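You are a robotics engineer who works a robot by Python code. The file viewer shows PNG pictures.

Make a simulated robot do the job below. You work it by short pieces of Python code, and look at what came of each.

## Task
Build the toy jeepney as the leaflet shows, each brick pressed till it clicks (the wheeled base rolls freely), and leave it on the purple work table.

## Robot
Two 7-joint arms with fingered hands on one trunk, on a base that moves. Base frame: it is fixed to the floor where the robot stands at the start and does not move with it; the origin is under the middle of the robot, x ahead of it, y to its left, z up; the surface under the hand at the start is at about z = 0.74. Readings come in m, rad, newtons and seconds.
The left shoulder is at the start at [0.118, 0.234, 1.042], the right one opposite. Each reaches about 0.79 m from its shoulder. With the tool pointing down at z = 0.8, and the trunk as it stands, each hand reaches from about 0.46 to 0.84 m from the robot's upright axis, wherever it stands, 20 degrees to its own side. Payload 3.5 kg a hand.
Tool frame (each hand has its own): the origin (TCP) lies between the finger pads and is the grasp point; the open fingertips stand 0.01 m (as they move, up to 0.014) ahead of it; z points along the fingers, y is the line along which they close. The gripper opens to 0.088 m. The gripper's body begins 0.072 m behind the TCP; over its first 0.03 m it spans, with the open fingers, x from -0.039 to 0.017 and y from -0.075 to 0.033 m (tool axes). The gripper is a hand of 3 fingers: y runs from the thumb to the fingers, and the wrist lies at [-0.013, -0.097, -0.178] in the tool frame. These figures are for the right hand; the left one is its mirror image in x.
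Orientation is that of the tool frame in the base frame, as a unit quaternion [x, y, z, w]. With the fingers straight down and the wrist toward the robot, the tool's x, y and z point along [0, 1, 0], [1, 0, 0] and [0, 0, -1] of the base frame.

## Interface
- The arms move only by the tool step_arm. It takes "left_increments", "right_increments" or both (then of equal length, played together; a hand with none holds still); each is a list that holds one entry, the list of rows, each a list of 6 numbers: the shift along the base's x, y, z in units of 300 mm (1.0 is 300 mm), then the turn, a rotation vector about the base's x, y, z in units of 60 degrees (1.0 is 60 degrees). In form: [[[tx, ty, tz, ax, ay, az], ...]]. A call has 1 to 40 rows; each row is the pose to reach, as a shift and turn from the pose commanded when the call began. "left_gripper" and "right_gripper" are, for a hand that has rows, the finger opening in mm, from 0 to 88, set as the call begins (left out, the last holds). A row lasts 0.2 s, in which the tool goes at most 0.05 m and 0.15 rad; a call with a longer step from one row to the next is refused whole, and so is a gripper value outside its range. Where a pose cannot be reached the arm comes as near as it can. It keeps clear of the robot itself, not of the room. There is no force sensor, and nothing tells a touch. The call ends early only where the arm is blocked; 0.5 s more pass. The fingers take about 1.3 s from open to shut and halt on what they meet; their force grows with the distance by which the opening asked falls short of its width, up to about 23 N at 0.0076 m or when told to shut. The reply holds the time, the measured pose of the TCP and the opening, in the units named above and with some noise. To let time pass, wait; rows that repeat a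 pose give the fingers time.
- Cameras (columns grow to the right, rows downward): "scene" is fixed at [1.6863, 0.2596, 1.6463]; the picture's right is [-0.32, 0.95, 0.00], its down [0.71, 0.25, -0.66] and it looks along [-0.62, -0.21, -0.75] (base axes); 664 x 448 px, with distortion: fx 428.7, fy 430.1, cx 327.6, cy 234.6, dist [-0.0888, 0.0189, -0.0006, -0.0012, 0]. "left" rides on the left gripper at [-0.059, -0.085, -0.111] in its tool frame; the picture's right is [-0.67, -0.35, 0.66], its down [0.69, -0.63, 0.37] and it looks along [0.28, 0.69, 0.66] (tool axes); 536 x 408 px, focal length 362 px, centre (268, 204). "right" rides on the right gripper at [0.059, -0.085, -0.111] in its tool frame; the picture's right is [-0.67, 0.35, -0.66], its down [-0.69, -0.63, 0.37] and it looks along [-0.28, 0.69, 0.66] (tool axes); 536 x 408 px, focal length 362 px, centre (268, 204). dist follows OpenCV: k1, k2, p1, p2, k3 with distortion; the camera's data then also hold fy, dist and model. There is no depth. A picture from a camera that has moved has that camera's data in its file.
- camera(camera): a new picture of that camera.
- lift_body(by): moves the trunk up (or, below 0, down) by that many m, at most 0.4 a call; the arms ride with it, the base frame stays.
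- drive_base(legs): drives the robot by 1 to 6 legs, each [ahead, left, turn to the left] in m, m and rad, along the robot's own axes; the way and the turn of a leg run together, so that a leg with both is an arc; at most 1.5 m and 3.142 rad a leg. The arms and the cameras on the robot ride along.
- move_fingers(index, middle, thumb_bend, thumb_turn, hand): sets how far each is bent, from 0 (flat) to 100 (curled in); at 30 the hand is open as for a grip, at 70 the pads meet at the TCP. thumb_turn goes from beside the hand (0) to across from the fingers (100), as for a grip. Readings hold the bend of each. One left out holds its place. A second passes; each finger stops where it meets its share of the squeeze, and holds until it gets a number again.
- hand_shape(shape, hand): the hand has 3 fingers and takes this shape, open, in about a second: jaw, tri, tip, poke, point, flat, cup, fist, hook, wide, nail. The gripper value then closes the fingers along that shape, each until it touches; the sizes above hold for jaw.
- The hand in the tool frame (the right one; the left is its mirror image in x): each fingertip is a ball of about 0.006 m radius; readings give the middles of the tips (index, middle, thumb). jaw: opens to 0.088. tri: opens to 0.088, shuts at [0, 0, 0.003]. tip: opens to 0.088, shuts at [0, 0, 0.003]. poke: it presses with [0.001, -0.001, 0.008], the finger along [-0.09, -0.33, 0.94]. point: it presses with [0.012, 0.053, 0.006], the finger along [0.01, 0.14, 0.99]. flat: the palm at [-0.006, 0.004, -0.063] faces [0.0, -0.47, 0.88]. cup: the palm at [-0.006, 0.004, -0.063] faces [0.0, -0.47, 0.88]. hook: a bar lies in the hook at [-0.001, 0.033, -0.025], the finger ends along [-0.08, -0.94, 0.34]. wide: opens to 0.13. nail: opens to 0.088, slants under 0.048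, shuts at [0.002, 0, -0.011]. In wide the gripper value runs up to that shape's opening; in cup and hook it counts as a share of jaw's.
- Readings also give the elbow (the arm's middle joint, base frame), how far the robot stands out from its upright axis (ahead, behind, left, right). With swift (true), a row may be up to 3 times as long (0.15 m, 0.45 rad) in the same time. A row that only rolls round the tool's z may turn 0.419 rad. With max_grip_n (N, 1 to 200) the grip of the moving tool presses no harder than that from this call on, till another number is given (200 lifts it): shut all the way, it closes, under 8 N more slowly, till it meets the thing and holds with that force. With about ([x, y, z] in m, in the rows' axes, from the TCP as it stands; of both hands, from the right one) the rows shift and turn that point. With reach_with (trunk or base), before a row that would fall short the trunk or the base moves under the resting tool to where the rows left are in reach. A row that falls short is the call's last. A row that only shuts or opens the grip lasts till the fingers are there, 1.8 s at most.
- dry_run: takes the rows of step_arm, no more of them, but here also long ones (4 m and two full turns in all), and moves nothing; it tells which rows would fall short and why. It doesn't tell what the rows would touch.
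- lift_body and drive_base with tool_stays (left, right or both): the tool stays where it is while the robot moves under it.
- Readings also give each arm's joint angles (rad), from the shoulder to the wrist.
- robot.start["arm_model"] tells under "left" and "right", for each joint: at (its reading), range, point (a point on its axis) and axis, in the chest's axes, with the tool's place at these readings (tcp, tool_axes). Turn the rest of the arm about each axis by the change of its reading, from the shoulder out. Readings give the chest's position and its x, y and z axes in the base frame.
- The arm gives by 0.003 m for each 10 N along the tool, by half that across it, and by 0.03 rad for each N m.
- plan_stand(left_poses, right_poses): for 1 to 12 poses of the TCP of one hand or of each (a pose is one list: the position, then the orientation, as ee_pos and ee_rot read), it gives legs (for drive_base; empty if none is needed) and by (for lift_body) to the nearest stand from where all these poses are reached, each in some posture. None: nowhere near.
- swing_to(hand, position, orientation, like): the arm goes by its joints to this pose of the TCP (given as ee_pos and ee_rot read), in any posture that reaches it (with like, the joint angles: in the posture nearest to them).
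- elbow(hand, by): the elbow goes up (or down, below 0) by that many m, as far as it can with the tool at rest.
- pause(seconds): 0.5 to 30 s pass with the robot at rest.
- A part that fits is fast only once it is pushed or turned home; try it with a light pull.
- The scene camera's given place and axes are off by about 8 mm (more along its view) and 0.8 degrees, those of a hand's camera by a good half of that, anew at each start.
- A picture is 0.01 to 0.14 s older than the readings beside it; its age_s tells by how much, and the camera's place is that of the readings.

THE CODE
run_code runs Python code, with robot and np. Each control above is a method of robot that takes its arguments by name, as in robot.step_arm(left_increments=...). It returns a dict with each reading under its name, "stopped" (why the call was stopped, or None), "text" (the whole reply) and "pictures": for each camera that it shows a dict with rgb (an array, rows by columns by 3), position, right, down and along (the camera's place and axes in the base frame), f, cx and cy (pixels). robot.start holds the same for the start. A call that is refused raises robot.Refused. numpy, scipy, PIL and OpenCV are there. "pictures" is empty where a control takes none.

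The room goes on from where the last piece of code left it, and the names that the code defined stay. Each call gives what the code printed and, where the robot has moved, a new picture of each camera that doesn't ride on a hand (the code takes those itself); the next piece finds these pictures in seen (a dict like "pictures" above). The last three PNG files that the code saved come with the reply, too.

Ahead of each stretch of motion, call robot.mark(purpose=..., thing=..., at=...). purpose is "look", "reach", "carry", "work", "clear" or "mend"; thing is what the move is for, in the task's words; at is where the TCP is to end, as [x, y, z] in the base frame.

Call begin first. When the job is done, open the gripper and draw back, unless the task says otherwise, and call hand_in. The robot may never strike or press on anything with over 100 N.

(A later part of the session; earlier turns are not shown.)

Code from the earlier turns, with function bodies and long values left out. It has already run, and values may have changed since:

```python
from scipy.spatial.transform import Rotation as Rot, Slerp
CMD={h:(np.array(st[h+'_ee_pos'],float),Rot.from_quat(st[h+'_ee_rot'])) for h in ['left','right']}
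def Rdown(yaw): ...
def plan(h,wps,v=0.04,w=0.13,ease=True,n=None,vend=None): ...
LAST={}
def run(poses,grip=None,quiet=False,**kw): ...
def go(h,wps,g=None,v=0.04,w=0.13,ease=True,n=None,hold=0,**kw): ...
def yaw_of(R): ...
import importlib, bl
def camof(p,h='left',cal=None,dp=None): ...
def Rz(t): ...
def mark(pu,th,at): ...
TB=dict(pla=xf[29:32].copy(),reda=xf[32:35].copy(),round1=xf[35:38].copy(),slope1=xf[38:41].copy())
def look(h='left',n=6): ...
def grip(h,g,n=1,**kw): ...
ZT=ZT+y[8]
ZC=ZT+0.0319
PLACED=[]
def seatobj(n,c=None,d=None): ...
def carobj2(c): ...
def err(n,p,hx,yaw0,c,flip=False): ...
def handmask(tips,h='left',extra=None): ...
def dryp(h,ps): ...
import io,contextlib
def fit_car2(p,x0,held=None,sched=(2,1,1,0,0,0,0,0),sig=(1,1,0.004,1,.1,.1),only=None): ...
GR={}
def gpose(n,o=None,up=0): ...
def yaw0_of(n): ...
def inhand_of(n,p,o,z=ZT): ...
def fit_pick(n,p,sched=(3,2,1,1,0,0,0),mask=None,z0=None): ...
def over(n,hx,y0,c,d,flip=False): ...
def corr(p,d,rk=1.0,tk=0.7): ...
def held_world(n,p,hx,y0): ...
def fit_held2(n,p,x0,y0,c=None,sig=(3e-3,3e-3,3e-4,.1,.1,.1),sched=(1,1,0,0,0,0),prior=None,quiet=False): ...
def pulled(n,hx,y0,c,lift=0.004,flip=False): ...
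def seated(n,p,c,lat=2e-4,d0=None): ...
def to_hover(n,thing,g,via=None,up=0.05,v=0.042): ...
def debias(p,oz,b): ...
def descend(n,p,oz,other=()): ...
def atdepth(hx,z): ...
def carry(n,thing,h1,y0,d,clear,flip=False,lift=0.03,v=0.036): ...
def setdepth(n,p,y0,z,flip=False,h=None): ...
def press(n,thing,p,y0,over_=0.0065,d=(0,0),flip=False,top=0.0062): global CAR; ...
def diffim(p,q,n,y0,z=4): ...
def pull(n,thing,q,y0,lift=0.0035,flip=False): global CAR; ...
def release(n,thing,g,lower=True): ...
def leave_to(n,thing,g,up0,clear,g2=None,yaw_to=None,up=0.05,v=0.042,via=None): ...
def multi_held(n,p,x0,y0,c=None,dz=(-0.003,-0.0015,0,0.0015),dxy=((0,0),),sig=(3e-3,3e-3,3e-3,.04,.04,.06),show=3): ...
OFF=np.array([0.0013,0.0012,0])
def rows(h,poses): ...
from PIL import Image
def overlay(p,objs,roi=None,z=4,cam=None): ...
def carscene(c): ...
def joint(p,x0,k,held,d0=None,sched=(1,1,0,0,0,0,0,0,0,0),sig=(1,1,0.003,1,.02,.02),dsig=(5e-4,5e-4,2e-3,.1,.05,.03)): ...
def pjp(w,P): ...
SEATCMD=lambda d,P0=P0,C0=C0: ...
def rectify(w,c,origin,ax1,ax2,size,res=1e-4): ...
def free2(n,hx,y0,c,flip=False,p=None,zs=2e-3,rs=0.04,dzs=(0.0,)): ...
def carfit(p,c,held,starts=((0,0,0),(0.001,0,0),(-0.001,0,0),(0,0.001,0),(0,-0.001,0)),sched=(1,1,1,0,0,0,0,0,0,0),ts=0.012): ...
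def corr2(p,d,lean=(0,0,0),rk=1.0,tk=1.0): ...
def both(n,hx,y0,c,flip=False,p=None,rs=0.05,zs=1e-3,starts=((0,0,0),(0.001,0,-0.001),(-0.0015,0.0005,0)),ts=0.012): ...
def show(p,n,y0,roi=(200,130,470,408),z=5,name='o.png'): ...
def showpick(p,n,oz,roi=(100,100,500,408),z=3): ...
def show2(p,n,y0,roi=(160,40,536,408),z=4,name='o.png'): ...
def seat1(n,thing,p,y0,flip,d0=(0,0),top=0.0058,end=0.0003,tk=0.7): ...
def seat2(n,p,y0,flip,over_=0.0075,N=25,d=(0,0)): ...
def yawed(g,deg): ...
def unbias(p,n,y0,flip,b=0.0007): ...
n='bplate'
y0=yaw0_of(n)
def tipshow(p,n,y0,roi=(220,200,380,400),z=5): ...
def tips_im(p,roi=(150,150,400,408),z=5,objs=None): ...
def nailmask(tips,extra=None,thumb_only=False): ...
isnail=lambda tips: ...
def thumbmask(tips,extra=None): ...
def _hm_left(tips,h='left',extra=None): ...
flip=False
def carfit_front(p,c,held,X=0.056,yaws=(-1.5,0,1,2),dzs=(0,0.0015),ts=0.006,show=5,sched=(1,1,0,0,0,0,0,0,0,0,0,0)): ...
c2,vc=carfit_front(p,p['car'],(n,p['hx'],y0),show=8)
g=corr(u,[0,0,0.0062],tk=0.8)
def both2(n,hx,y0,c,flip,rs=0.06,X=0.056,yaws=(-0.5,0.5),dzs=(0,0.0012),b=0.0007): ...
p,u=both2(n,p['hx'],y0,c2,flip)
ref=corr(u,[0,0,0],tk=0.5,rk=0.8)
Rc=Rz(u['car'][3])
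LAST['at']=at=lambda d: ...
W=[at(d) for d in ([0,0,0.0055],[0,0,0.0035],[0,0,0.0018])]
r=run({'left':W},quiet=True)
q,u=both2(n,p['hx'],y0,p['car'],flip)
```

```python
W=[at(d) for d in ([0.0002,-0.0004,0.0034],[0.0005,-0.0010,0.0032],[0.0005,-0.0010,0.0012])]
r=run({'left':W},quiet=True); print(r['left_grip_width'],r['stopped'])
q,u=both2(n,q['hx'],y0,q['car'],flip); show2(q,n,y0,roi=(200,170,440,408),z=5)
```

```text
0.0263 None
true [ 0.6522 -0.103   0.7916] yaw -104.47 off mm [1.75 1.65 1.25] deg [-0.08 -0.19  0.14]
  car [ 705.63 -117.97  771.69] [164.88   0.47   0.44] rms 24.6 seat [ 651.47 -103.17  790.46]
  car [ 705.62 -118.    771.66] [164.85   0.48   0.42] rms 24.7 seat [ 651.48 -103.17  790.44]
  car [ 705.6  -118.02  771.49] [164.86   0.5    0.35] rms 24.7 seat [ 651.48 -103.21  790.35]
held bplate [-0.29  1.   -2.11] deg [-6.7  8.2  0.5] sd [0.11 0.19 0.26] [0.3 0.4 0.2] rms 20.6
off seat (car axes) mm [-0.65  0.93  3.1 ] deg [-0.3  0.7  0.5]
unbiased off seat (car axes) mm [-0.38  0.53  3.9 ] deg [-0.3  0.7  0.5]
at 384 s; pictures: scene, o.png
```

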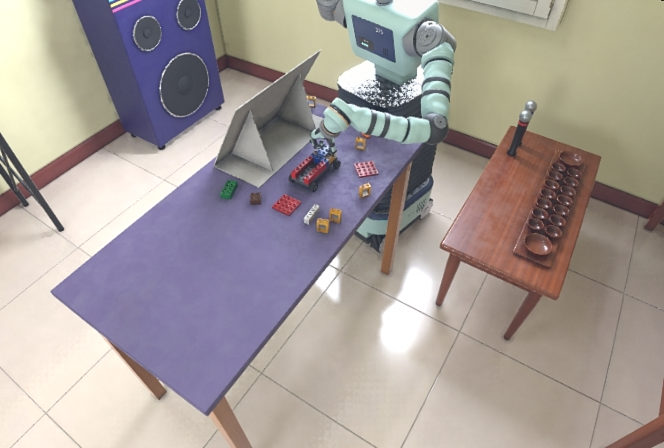

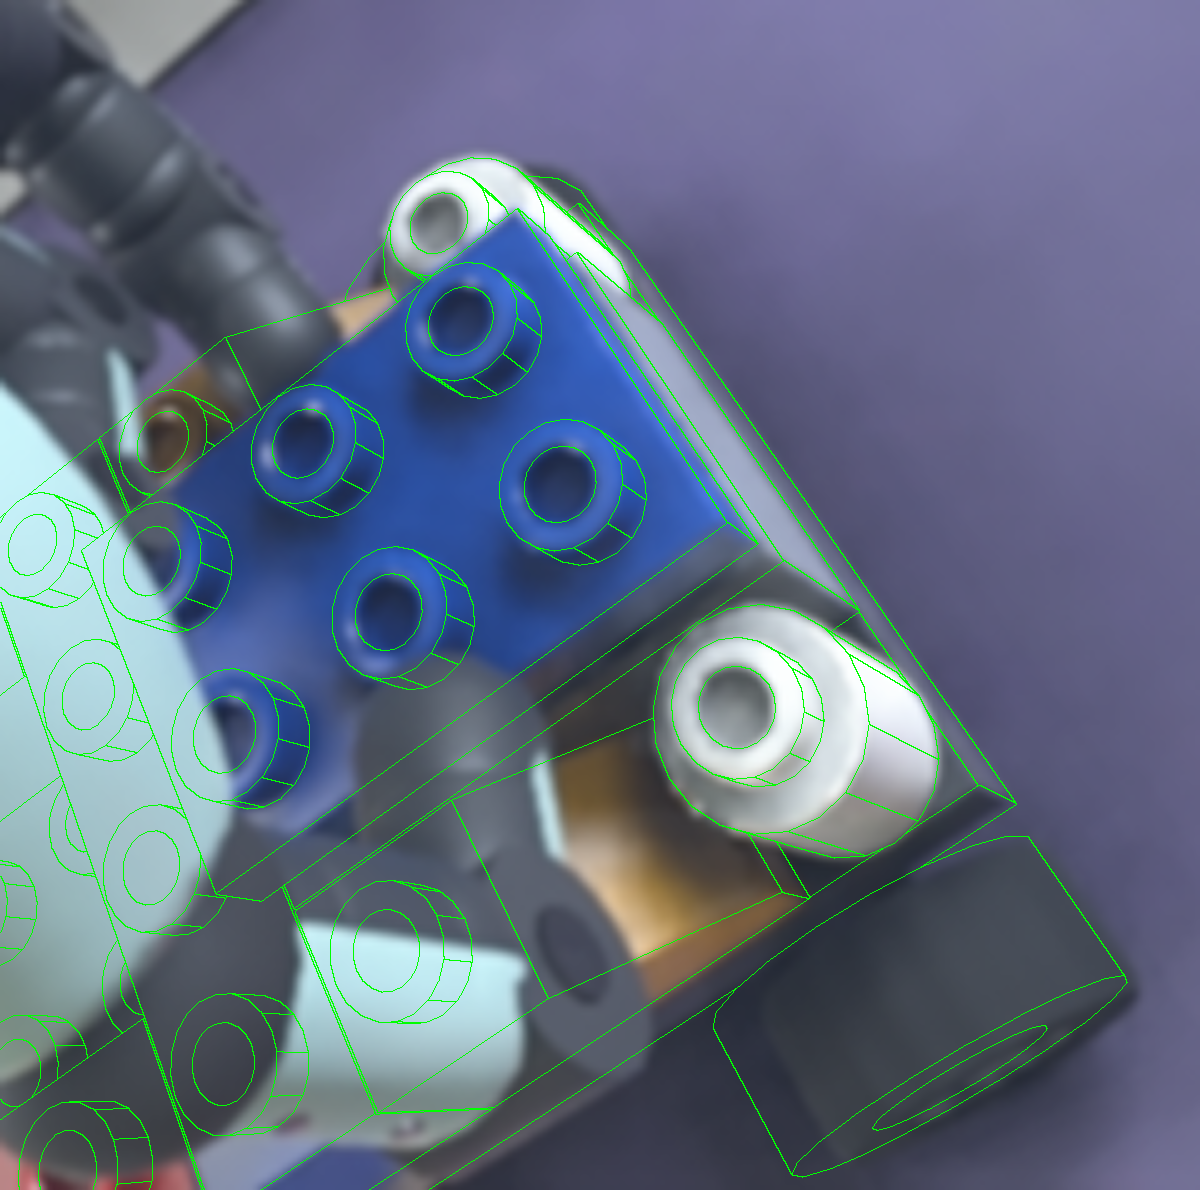

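```python
W=[at(d) for d in ([0.0004,-0.0010,-0.0008],[0.0004,-0.0010,-0.0026])]
r=run({'left':W},quiet=True); print(r['left_grip_width'],r['stopped'])
q,u=both2(n,q['hx'],y0,q['car'],flip); show2(q,n,y0,roi=(200,170,440,408),z=5)
```

```text
0.0269 None
true [ 0.6522 -0.1023  0.7891] yaw -104.47 off mm [1.67 2.36 2.6 ] deg [-0.04 -0.2   0.15]
  car [ 705.51 -117.9   771.42] [164.87   0.43   0.24] rms 25.3 seat [ 651.41 -103.12  790.38]
  car [ 705.53 -117.87  771.38] [164.91   0.42   0.25] rms 25.3 seat [ 651.42 -103.13  790.33]
  car [ 705.51 -117.93  771.4 ] [164.86   0.47   0.25] rms 25.4 seat [ 651.41 -103.13  790.35]
held bplate [-0.49  1.49 -3.99] deg [-11.5   8.5   0.8] sd [0.13 0.23 0.27] [0.4 0.5 0.2] rms 23.4
off seat (car axes) mm [-0.6   0.99  2.55] deg [4.5 1.3 0.5]
unbiased off seat (car axes) mm [-0.31  0.58  3.35] deg [4.5 1.3 0.5]
at 384 s; pictures: scene, o.png
```

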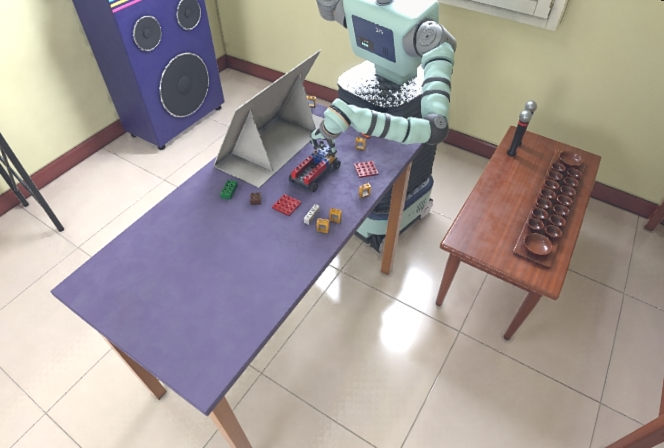

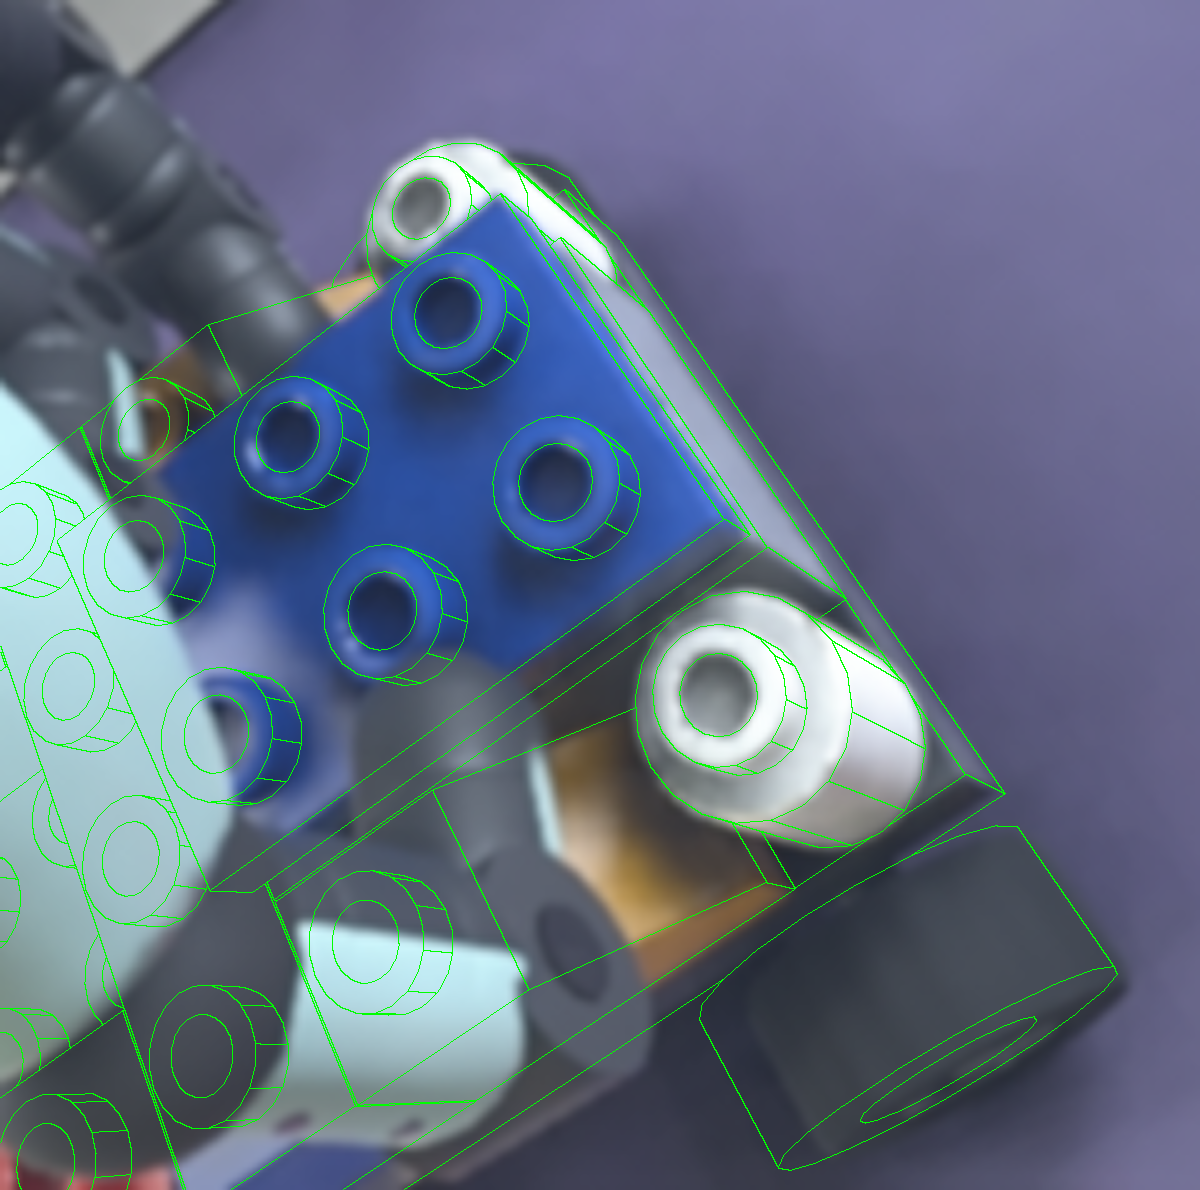

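```python
c0=CMD['left']; uq=u; CAR=np.r_[q['car'][:2],ZC,q['car'][3]]
ctr=c0[0]+q['R'].apply(u['hx'][:3])+Rz(CAR[3])@np.array([0.0002,-0.0004,0])   # plate centre in command terms
Rl=Rdown(np.degrees(CAR[3])+90); txy=(ctr+Rl.apply([0.0015,0.0,0]))[:2]
P=lambda z:(np.r_[txy,z],Rl)
mark('clear','blue 2x3 plate',np.r_[txy,0.808]); run({'left':[(c0[0]+[0,0,0.0042],c0[1])]},quiet=True)
c1=CMD['left']; half=Rot.from_rotvec((Rl*c1[1].inv()).as_rotvec()*0.45)*c1[1]
r=run({'left':[c1,(c1[0]+[0,0,0.008],half),P(0.8075)]},{'left':37},quiet=True)
w=look('left',16); print((np.array(w['tips'])*1e3).round(1).tolist())
def seated2(n,w,c,d0=None,lat=1e-3,rs=0.1):
    """the car with the part n on it, free"""
    cam=camof(w); oth=[k for k in PLACED if k!=n]; m=handmask(w['tips'],'left',w.get('xm'))
    f=lambda x:(cam,[carobj2(x[:6])]+[seatobj(j,x[:6]) for j in oth]+[seatobj(n,x[:6],x[6:])])
    v=bl.View(w['rgb'],f,m,1.1); x0=np.r_[c[:4],0,0,np.zeros(6) if d0 is None else d0]; pr=x0.copy(); pr[6:]=0
    o,sd=bl.solve([v],x0,[3e-4]*3+[0.005]*3+[2e-4]*3+[0.01]*3,(pr,np.r_[1,1,0.003,0.03,.008,.008,lat,lat,0.01,rs,rs,0.03]),(3,2,2,1,1,1,0,0,0,0,0,0,0,0))
    print('car',(o[:3]*1e3).round(2),np.degrees(o[3:6]).round(2),n,(o[6:9]*1e3).round(2),np.degrees(o[9:]).round(1),'rms',round(v.rms,1)); return o,f(o)[1]
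o,objs=seated2(n,w,CAR,np.r_[0,0.0003,0.0033,np.radians([3,1,0])])
a_,b_=overlay(w,objs,roi=(200,170,440,408),z=5); Image.fromarray(b_).save('o.png')
```

```text
true [ 0.6533 -0.1045  0.8063] yaw -104.98 off mm [ 2.1   1.58 -1.21] deg [-0.11  0.15  0.15]
[[-1.1, 24.4, -10.0], [7.0, -3.3, -40.3], [-0.5, -25.5, -11.3]]
car [ 705.93 -119.39  771.28] [165.     0.44   0.04] bplate [-0.07  0.58  2.83] [4.1 0.7 0.4] rms 30.2
at 387 s; pictures: scene, o.png
```

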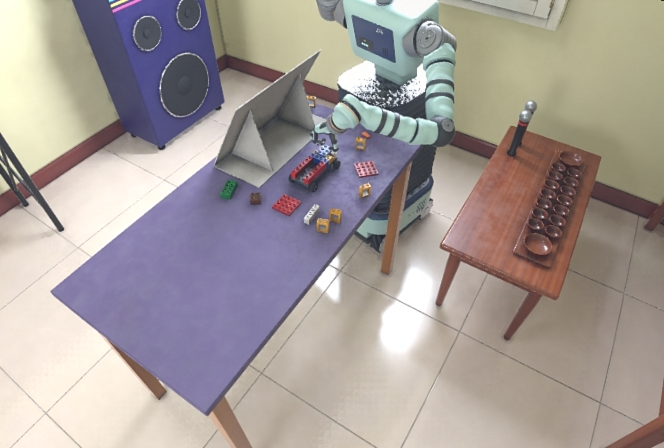

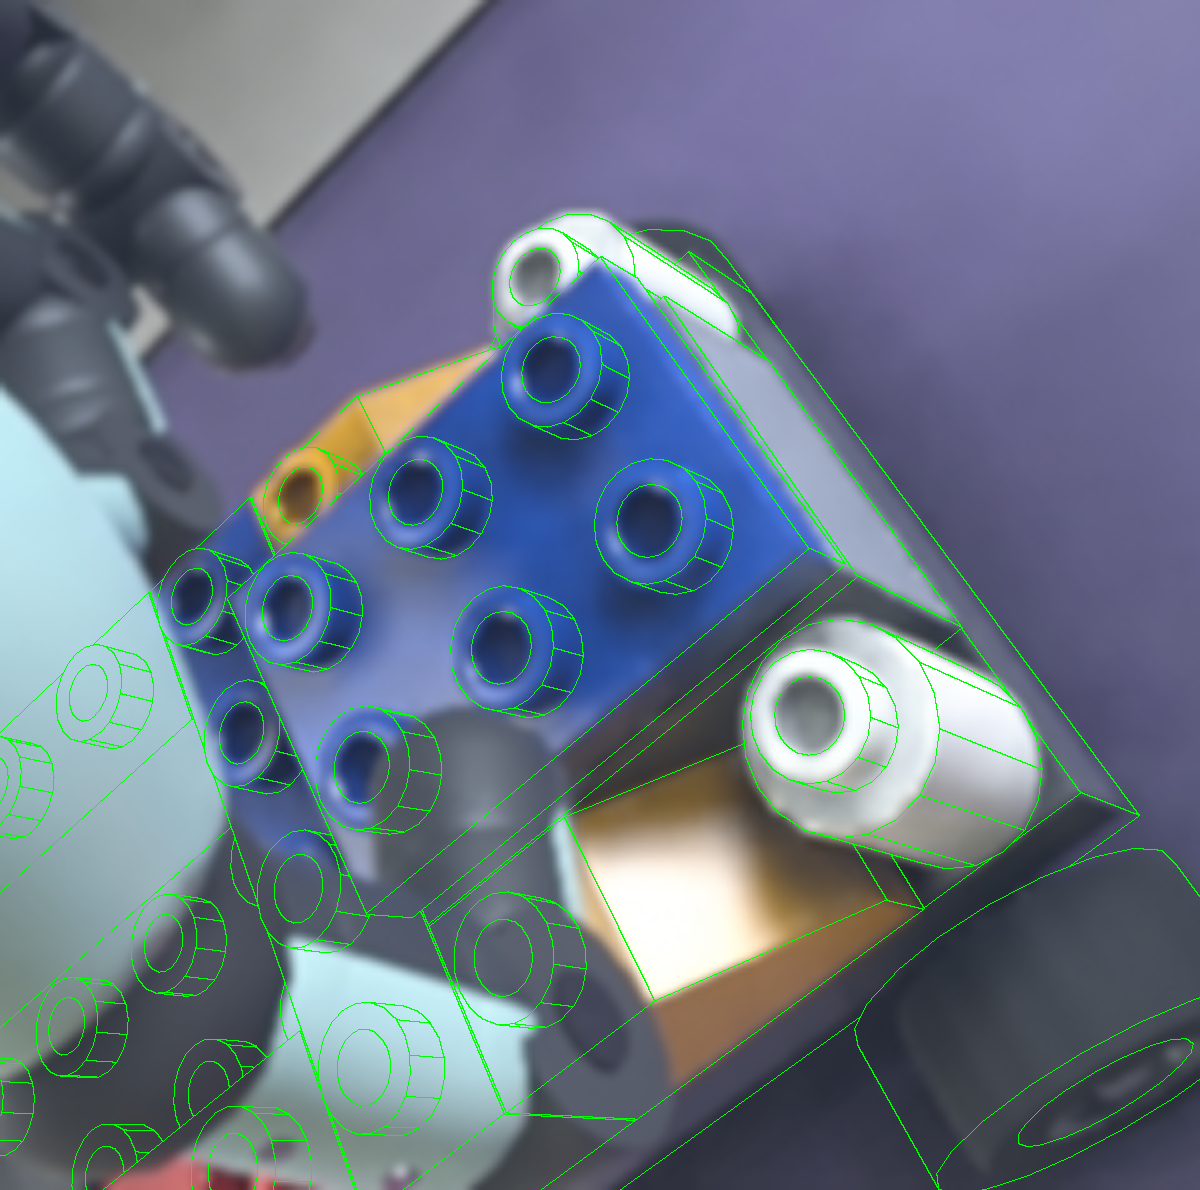

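```python
cw=seatobj(n,o[:6])[2]; loc=w['R'].inv().apply(cw-w['pos']); print('seat in tool frame',(loc*1e3).round(1))
txy=(CMD['left'][0]+w['R'].apply([loc[0]+0.001,loc[1]+0.0002,0]))[:2]
mark('work','blue 2x3 plate',np.r_[txy,0.795])
r=run({'left':[P(0.8072),P(0.8062),P(0.8045),P(0.8015),P(0.7985)]},{'left':2},quiet=True,max_grip_n=20); print(r['left_grip_width'],(np.array(r['left_fingertips'])*1e3).round(1).tolist())
w=look('left',16); tips_im(w,roi=(170,150,440,408))
```

```text
seat in tool frame [-1.3  0.6 15.9]
0.0031 [[-2.8, 5.7, -10.2], [8.1, -3.5, -38.7], [-1.8, -8.2, -11.9]]
true [ 0.6529 -0.1057  0.7994] yaw -105.04 off mm [2.18 1.03 0.9 ] deg [-0.12  0.17  0.09]
at 390 s; pictures: scene, o.png
```

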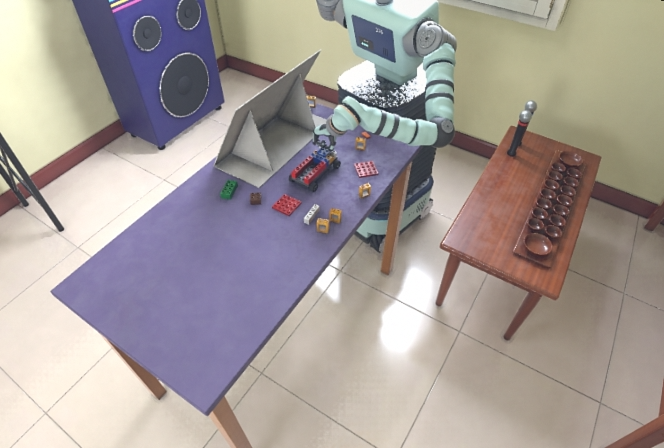

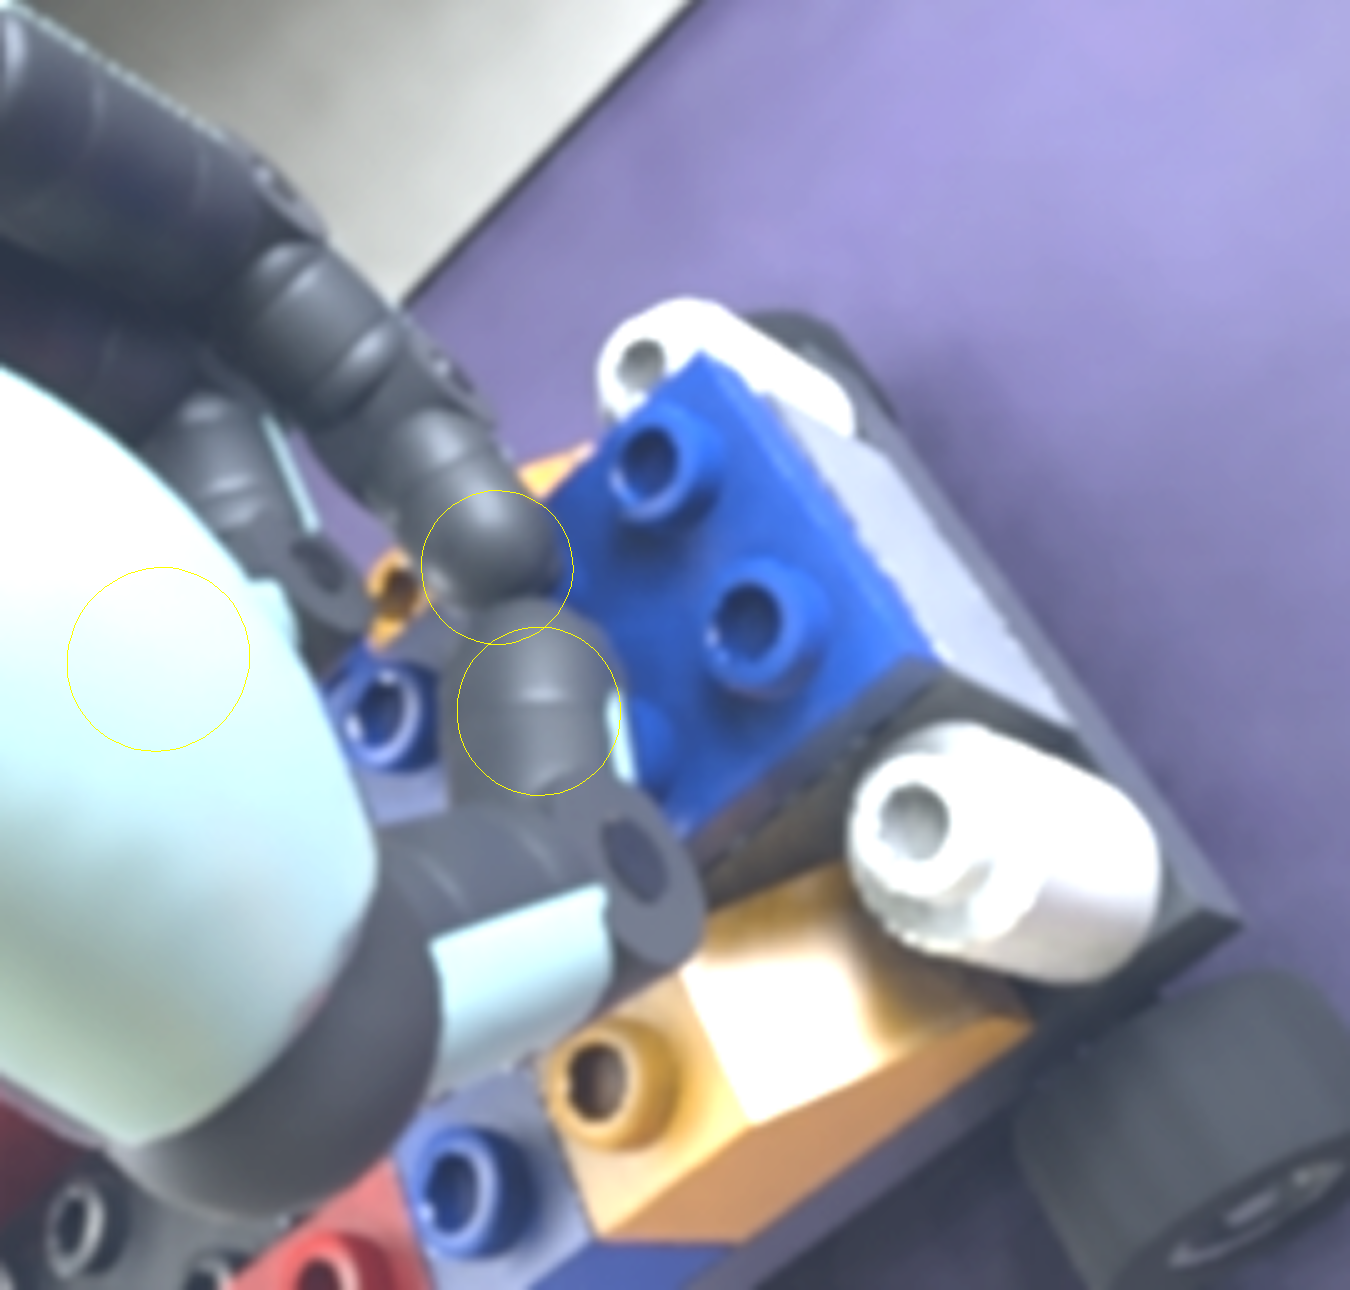

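```python
r=run({'left':[P(0.7955),P(0.792),P(0.789)]},quiet=True); print(r['left_grip_width'],(np.array(r['left_fingertips'])*1e3).round(1).tolist(),r['stopped'])
w=look('left',16); w['xm']=[[(250,300),(295,295),(318,345),(255,380),(200,400),(170,380)]]
o,objs=seated2(n,w,o[:6],np.r_[0,0.0003,0.001,np.radians([1,0,0])])
a_,b_=overlay(w,objs,roi=(240,190,410,380),z=5); Image.fromarray(np.hstack([a_,b_])).save('o.png')
```

```text
0.0049 [[-3.4, 5.2, -12.8], [8.0, -2.6, -39.4], [-2.2, -5.8, -14.3]] None
true [ 0.6512 -0.1088  0.7936] yaw -105.03 off mm [ 0.46 -2.07  4.62] deg [-0.43  0.18  0.1 ]
car [ 705.59 -120.74  770.89] [164.74   0.9   -0.2 ] bplate [-0.65  1.13 -1.2 ] [-0.   0.7  0.2] rms 26.9
at 392 s; pictures: scene, o.png
```

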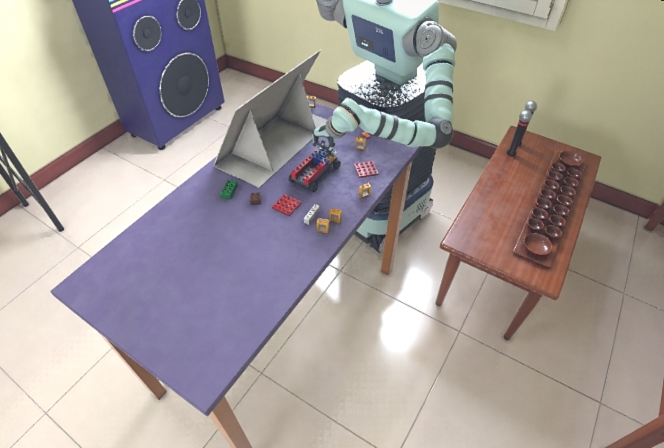

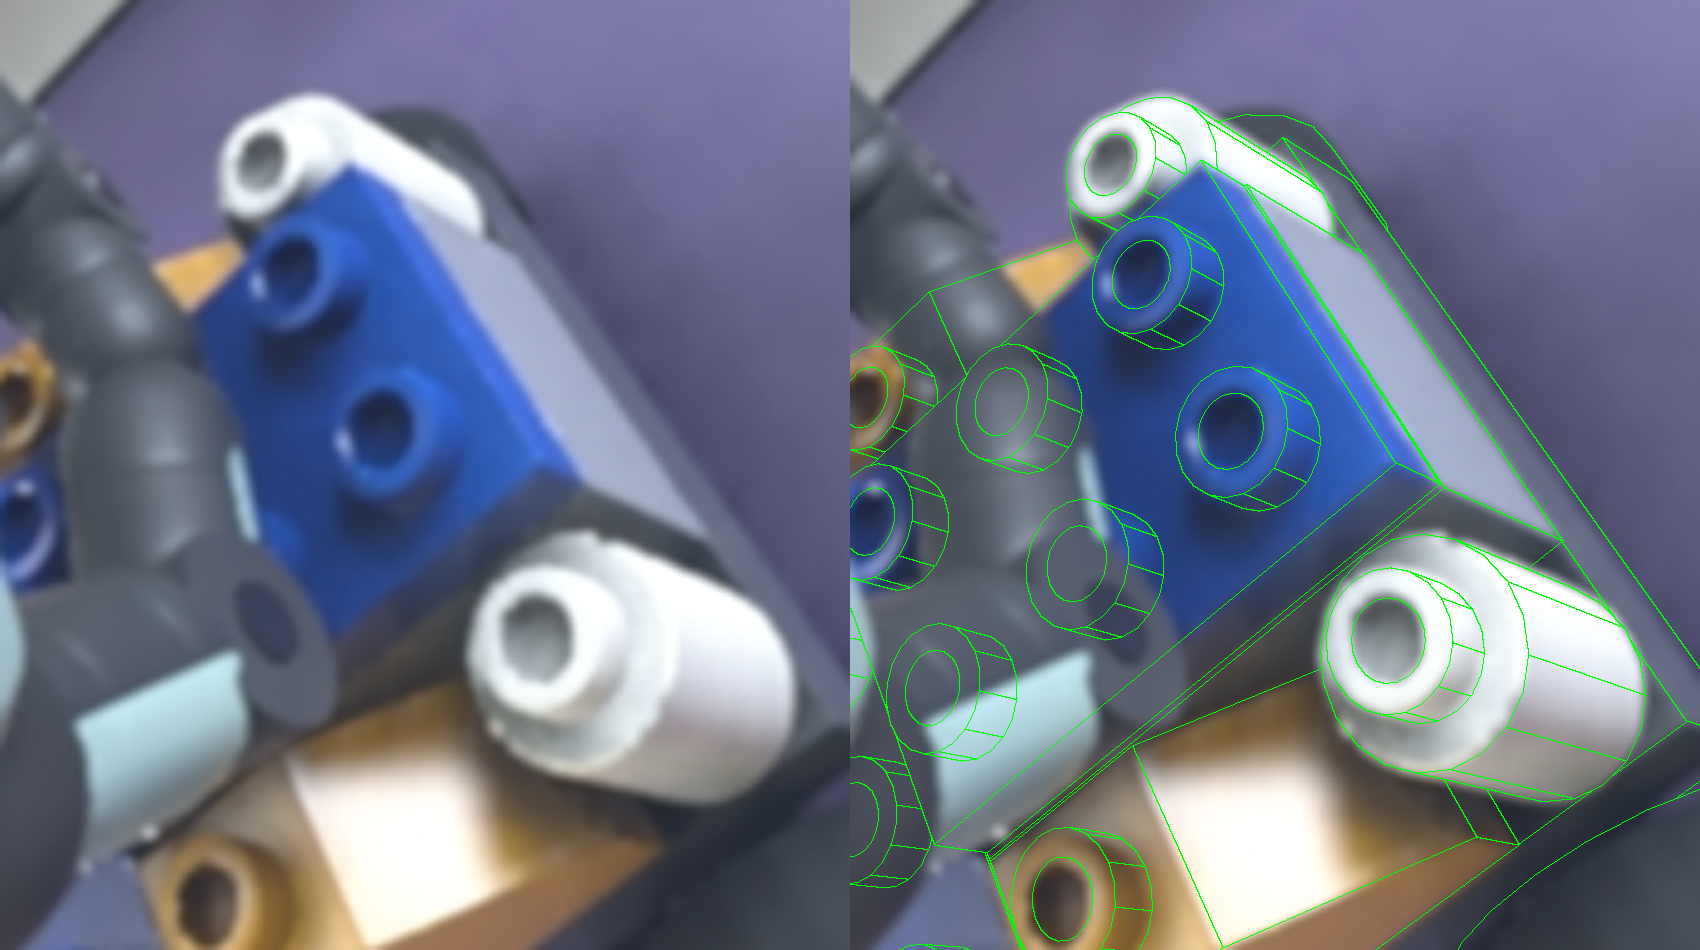

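```python
mark('clear','blue 2x3 plate',np.r_[txy,0.818]); r=run({'left':[P(0.797)]},quiet=True); r=run({'left':[P(0.807),P(0.818)]},{'left':27},quiet=True)
w=look('left',16); w['xm']=[[(250,330),(300,325),(330,385),(300,408),(230,408)]]
o,objs=seated2(n,w,o[:6],np.r_[0,0.0003,0.0,np.radians([0,0,0])],lat=2e-4)
a_,b_=overlay(w,objs,roi=(230,200,400,400),z=5); Image.fromarray(np.hstack([a_,b_])).save('o.png')
```

```text
true [ 0.6509 -0.1052  0.8174] yaw -105.15 off mm [ 0.2   1.6  -0.63] deg [ 0.06  0.21 -0.02]
car [ 705.89 -119.16  771.57] [164.72   0.47  -0.03] bplate [-0.24 -0.06  0.2 ] [-0.8  0.8  0.3] rms 31.2
at 393 s; pictures: scene, o.png
```

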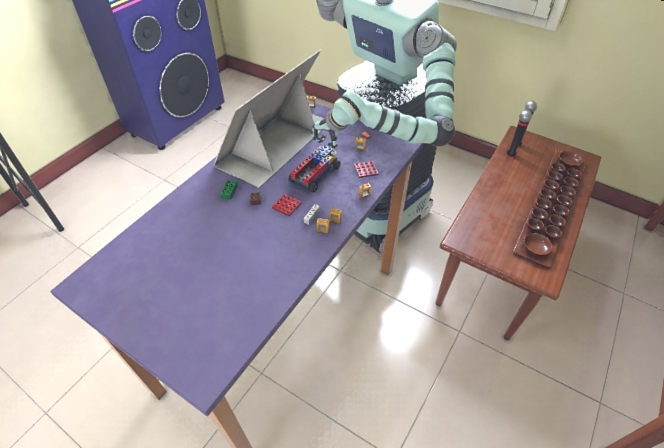

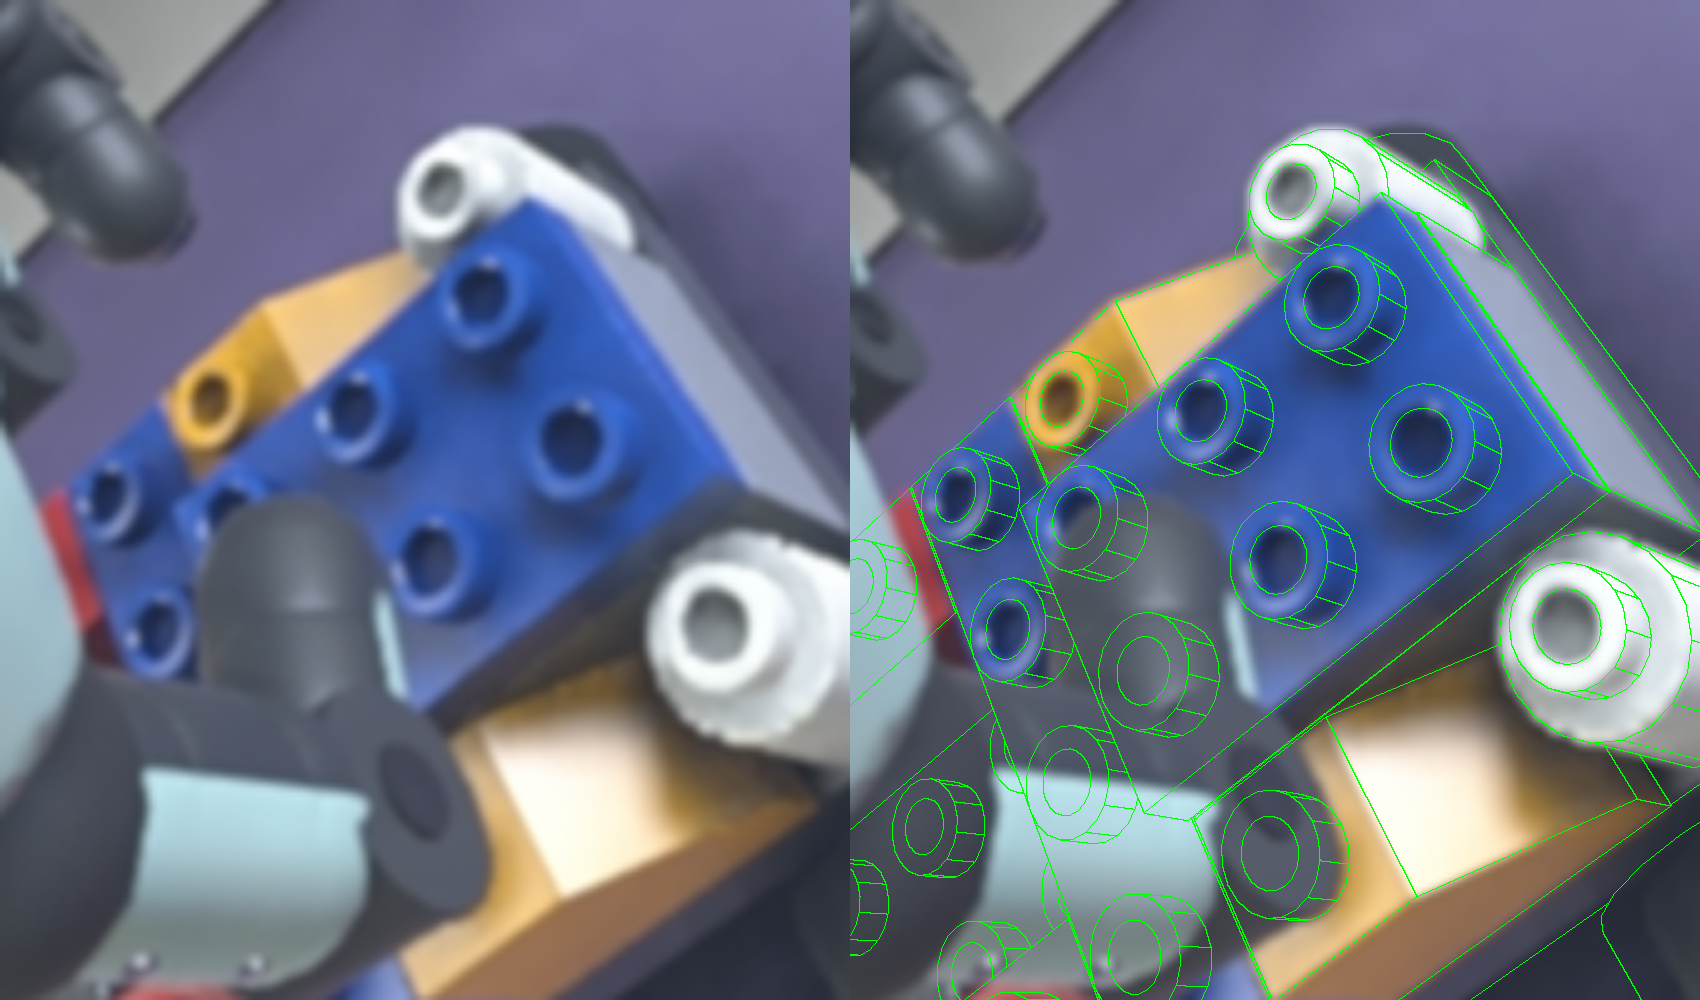

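```python
PLACED.append('bplate'); CAR=np.r_[o[:2],ZC,o[3]]
TB['tile']=np.array([0.4547,-0.0194,np.radians(52.0)]); TB['w1']=np.array([0.531,-0.0182,np.radians(96.1)])
GR['tile']=(-0.0015,0,-0.006,90); n='tile'; y0=yaw0_of(n); print(y0)
gp=gpose(n,up=0.045); gp=(gp[0]-OFF,gp[1]); c0=CMD['left']
ps=plan('left',[(c0[0]*0.55+gp[0]*0.45+[0,0,0.012],Rdown(-105-113*0.45)),(np.r_[(c0[0]*0.12+gp[0]*0.88)[:2],0.803],Rdown(-105-113*0.88)),gp],v=0.042,w=0.145); print(len(ps),dryp('left',ps))
print([ (np.round(q_[0],3).tolist()) for q_ in ps])
# seat pose both ways
for fl in (False,True):
    g=over(n,np.array([-0.0015,0,-0.003,0,0,0]),y0,CAR,(0,0,0.005),fl); print(fl,yaw_of(g[1]),dryp('left',ps+plan('left',[(gp[0],gp[1])],n=1)+[(gp[0]*0.5+g[0]*0.5+[0,0,0.02],Rdown(-218+((yaw_of(g[1])+220)%360-220+218)*0.5)),g]))
```

```text
-180.0
15 every row is in reach
[[0.643, -0.104, 0.818], [0.629, -0.097, 0.817], [0.614, -0.091, 0.816], [0.6, -0.085, 0.815], [0.585, -0.079, 0.814], [0.57, -0.072, 0.813], [0.556, -0.066, 0.812], [0.541, -0.06, 0.811], [0.527, -0.054, 0.81], [0.512, -0.047, 0.809], [0.498, -0.041, 0.807], [0.483, -0.035, 0.804], [0.468, -0.029, 0.798], [0.458, -0.024, 0.785], [0.452, -0.022, 0.779]]
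False -15.275917582621839 every row is in reach
True 164.72408241737816 every row is in reach
at 393 s; pictures: scene
```

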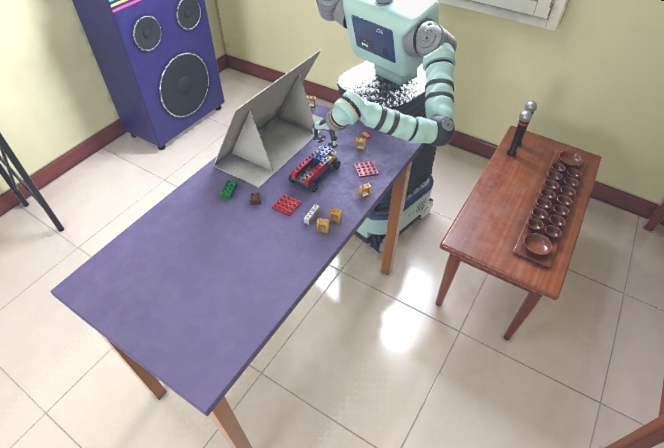

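```python
mark('reach','orange 1x4 tile',gpose(n)[0]); r=run({'left':ps},quiet=True); print(r['left_joint angles'],r['stopped'],r['left_grip_width'],(np.array(r['left_fingertips'])*1e3).round(1).tolist())
p=look('left',12); o,oz,v=fit_pick(n,p,z0=ZT+p['off'][2]); showpick(p,n,oz)
```

```text
[1.25, 0.873, -1.082, 2.155, 2.702, -2.271, -0.927] None 0.0264 [[-0.8, 19.4, -10.1], [6.7, -3.7, -38.7], [-1.6, -20.0, -10.9]]
true [ 0.453  -0.0213  0.7769] yaw 141.74 off mm [ 0.48  0.53 -1.74] deg [ 0.18  0.03 -0.26]
tile moved mm [0.1 1. ] yaw 51.9 rms 7.2 | free z -1.08 +- 0.36 rms 7.1
at 396 s; pictures: scene, o.png
```

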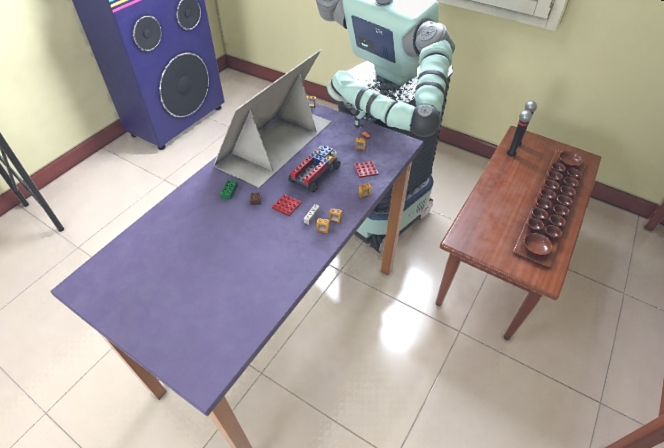

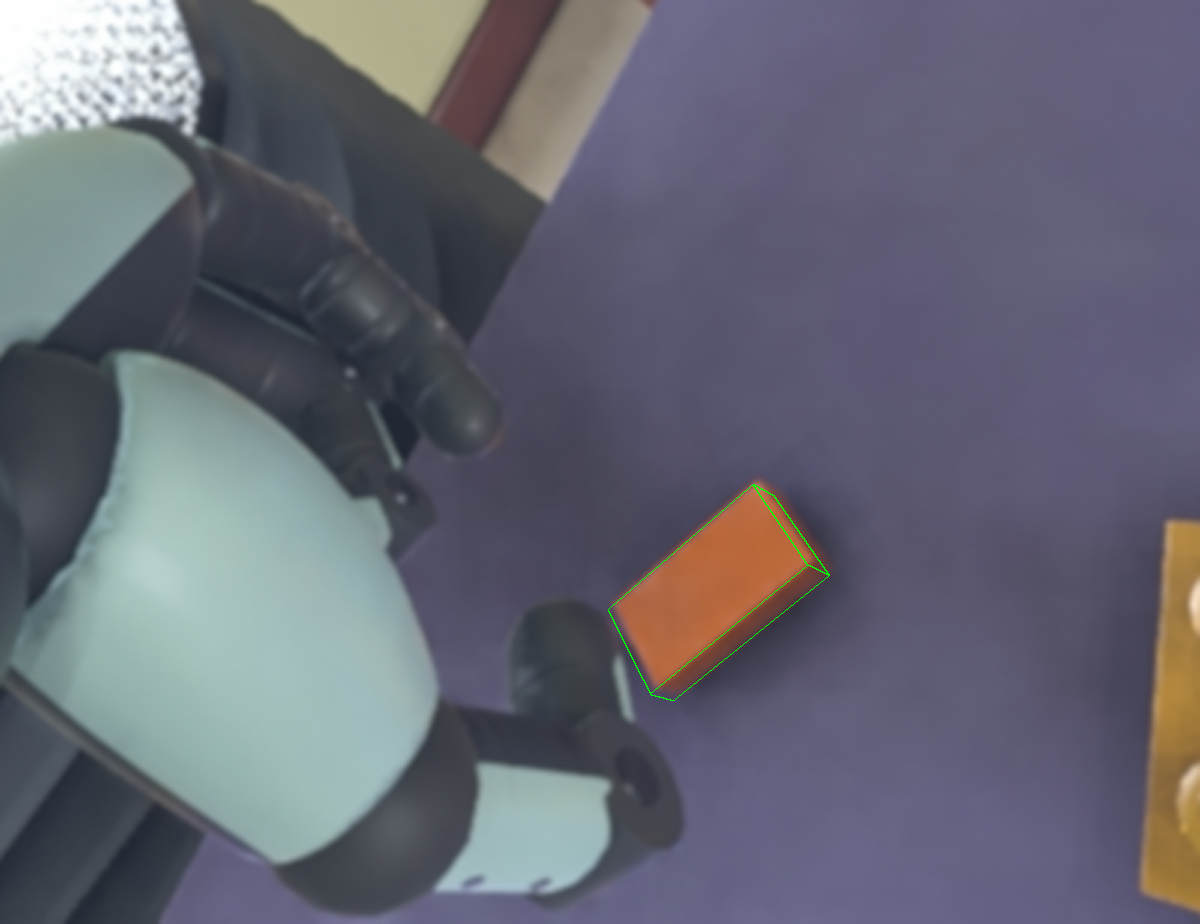

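```python
GR['tile']=(0,-0.0008,-0.006,180); y0=yaw0_of(n); print(y0); TB[n]=oz[:3].copy()
w_,Rw_=gpose(n,oz); t=np.r_[(CMD['left'][0]+w_-p['pos'])[:2]-[0.0004,0.0006],ZT+0.012]
ps=plan('left',[(np.r_[t[:2],ZT+0.028],Rdown(yaw_of(Rw_)-35)),(t,Rw_)],v=0.03,w=0.145); print(len(ps),dryp('left',ps))
mark('reach','orange tile',np.r_[t[:2],ZT-0.006]); r=run({'left':ps},{'left':41},quiet=True); print(r['left_grip_width'],(np.array(r['left_fingertips'])*1e3).round(1).tolist())
p=look('left',12); o,oz,v=fit_pick(n,p,z0=ZT+p['off'][2]); hx=inhand_of(n,p,oz,oz[3]); print('in hand',(hx[:3]*1e3).round(2),np.degrees(hx[3:]).round(1),'reading z',round((p['pos'][2]-ZT)*1e3,1)); showpick(p,n,oz)
```

```text
90.0
13 every row is in reach
0.0409 [[0.2, 26.6, -10.0], [6.7, -3.7, -38.7], [0.8, -27.2, -11.3]]
true [ 0.457  -0.0183  0.7489] yaw -128.04 off mm [ 1.91  1.72 -2.75] deg [ 0.04  0.37 -0.04]
tile moved mm [ 1.3 -0.4] yaw 52.1 rms 9.5 | free z -2.11 +- 0.32 rms 9.4
in hand [-0.14  0.21 11.37] [ 0.2  0.3 -0. ] reading z 9.3
at 399 s; pictures: scene, o.png
```

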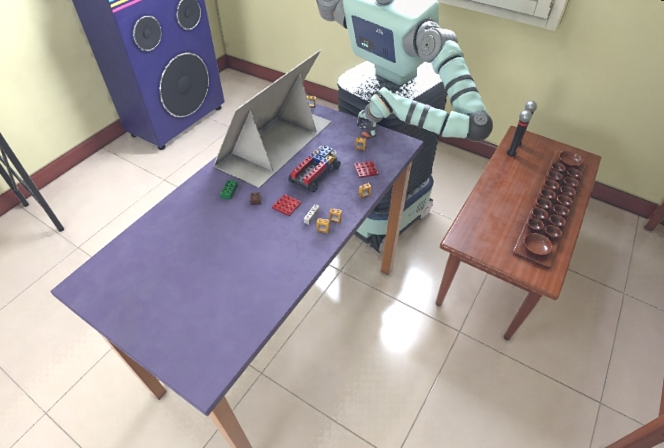

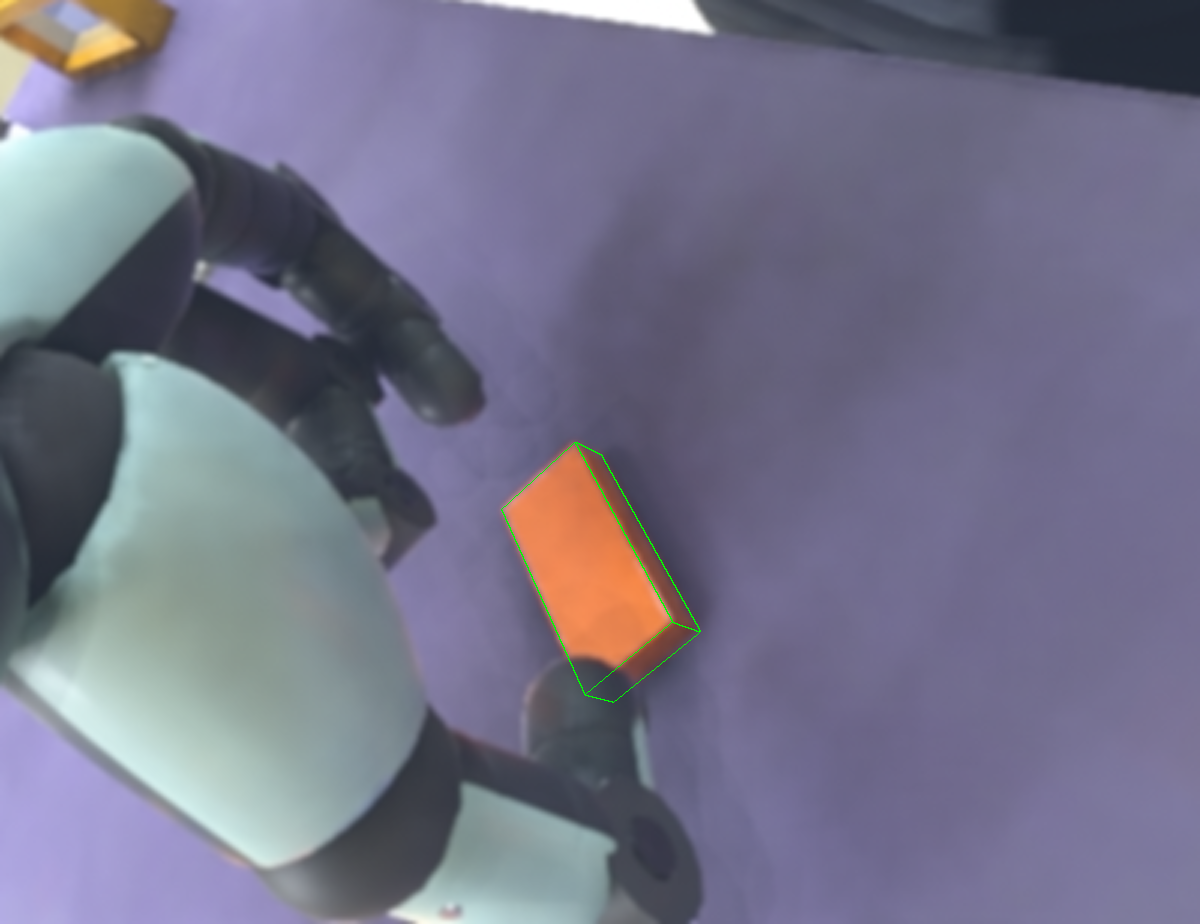

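```python
c0=CMD['left']; t=np.r_[(c0[0]+p['R'].apply([0.0005,0,0]))[:2],ZT-0.0056]
r=run({'left':[(t+[0,0,0.007],c0[1]),(t+[0,0,0.0015],c0[1]),(t,c0[1])]},quiet=True)
p0_=look('left',12); h0=np.array([-0.001,0,-0.0055,0,0,0])
h1,v=multi_held(n,p0_,h0,y0,dz=(-0.001,0,0.001),dxy=((0,0),),sig=(5e-3,5e-3,5e-3,.01,.01,.06),show=2)
if abs(h1[0]+0.001)>0.002 or abs(h1[1])>0.003: raise SystemExit
r=grip('left',0,max_grip_n=5)
p=look('left',16); print('reading depth',(p['pos'][2]-ZT)*1e3)
h1,v=multi_held(n,p,h1,y0,dz=(-0.001,0,0.001),dxy=((0,0),(0,0.0015),(0,-0.0015)),sig=(3e-3,3e-3,3e-3,.02,.02,.1))
p['hx']=h1; tips_im(p,roi=(180,180,380,408),objs=[held_world(n,p,h1,y0)])
```

```text
true [ 0.4565 -0.0196  0.7346] yaw -128.15 off mm [1.03 0.76 0.61] deg [-0.16  0.37 -0.14]
  rms 9.4 [-1.46 -0.41 -4.27] [0.  0.3 0.1]
  rms 9.4 [-1.33 -0.31 -4.08] [-0.1  0.2  0.3]
w 0.0336 tips [[-0.5, 20.8, -11.0], [6.7, -3.7, -38.7], [-0.3, -23.2, -11.7]] t 401.0
true [ 0.4565 -0.0192  0.734 ] yaw -128.17 off mm [1.05 1.14 0.03] deg [-0.12  0.34 -0.16]
reading depth -5.568606609677618
  rms 11.1 [-1.04  1.15 -4.15] [ 0.7  1.1 -0. ]
  rms 11.2 [-0.71  1.6  -3.59] [0.5 1.6 0.1]
  rms 11.3 [-1.13  0.78 -4.33] [ 0.9  1.3 -0.1]
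at 401 s; pictures: scene, o.png
```

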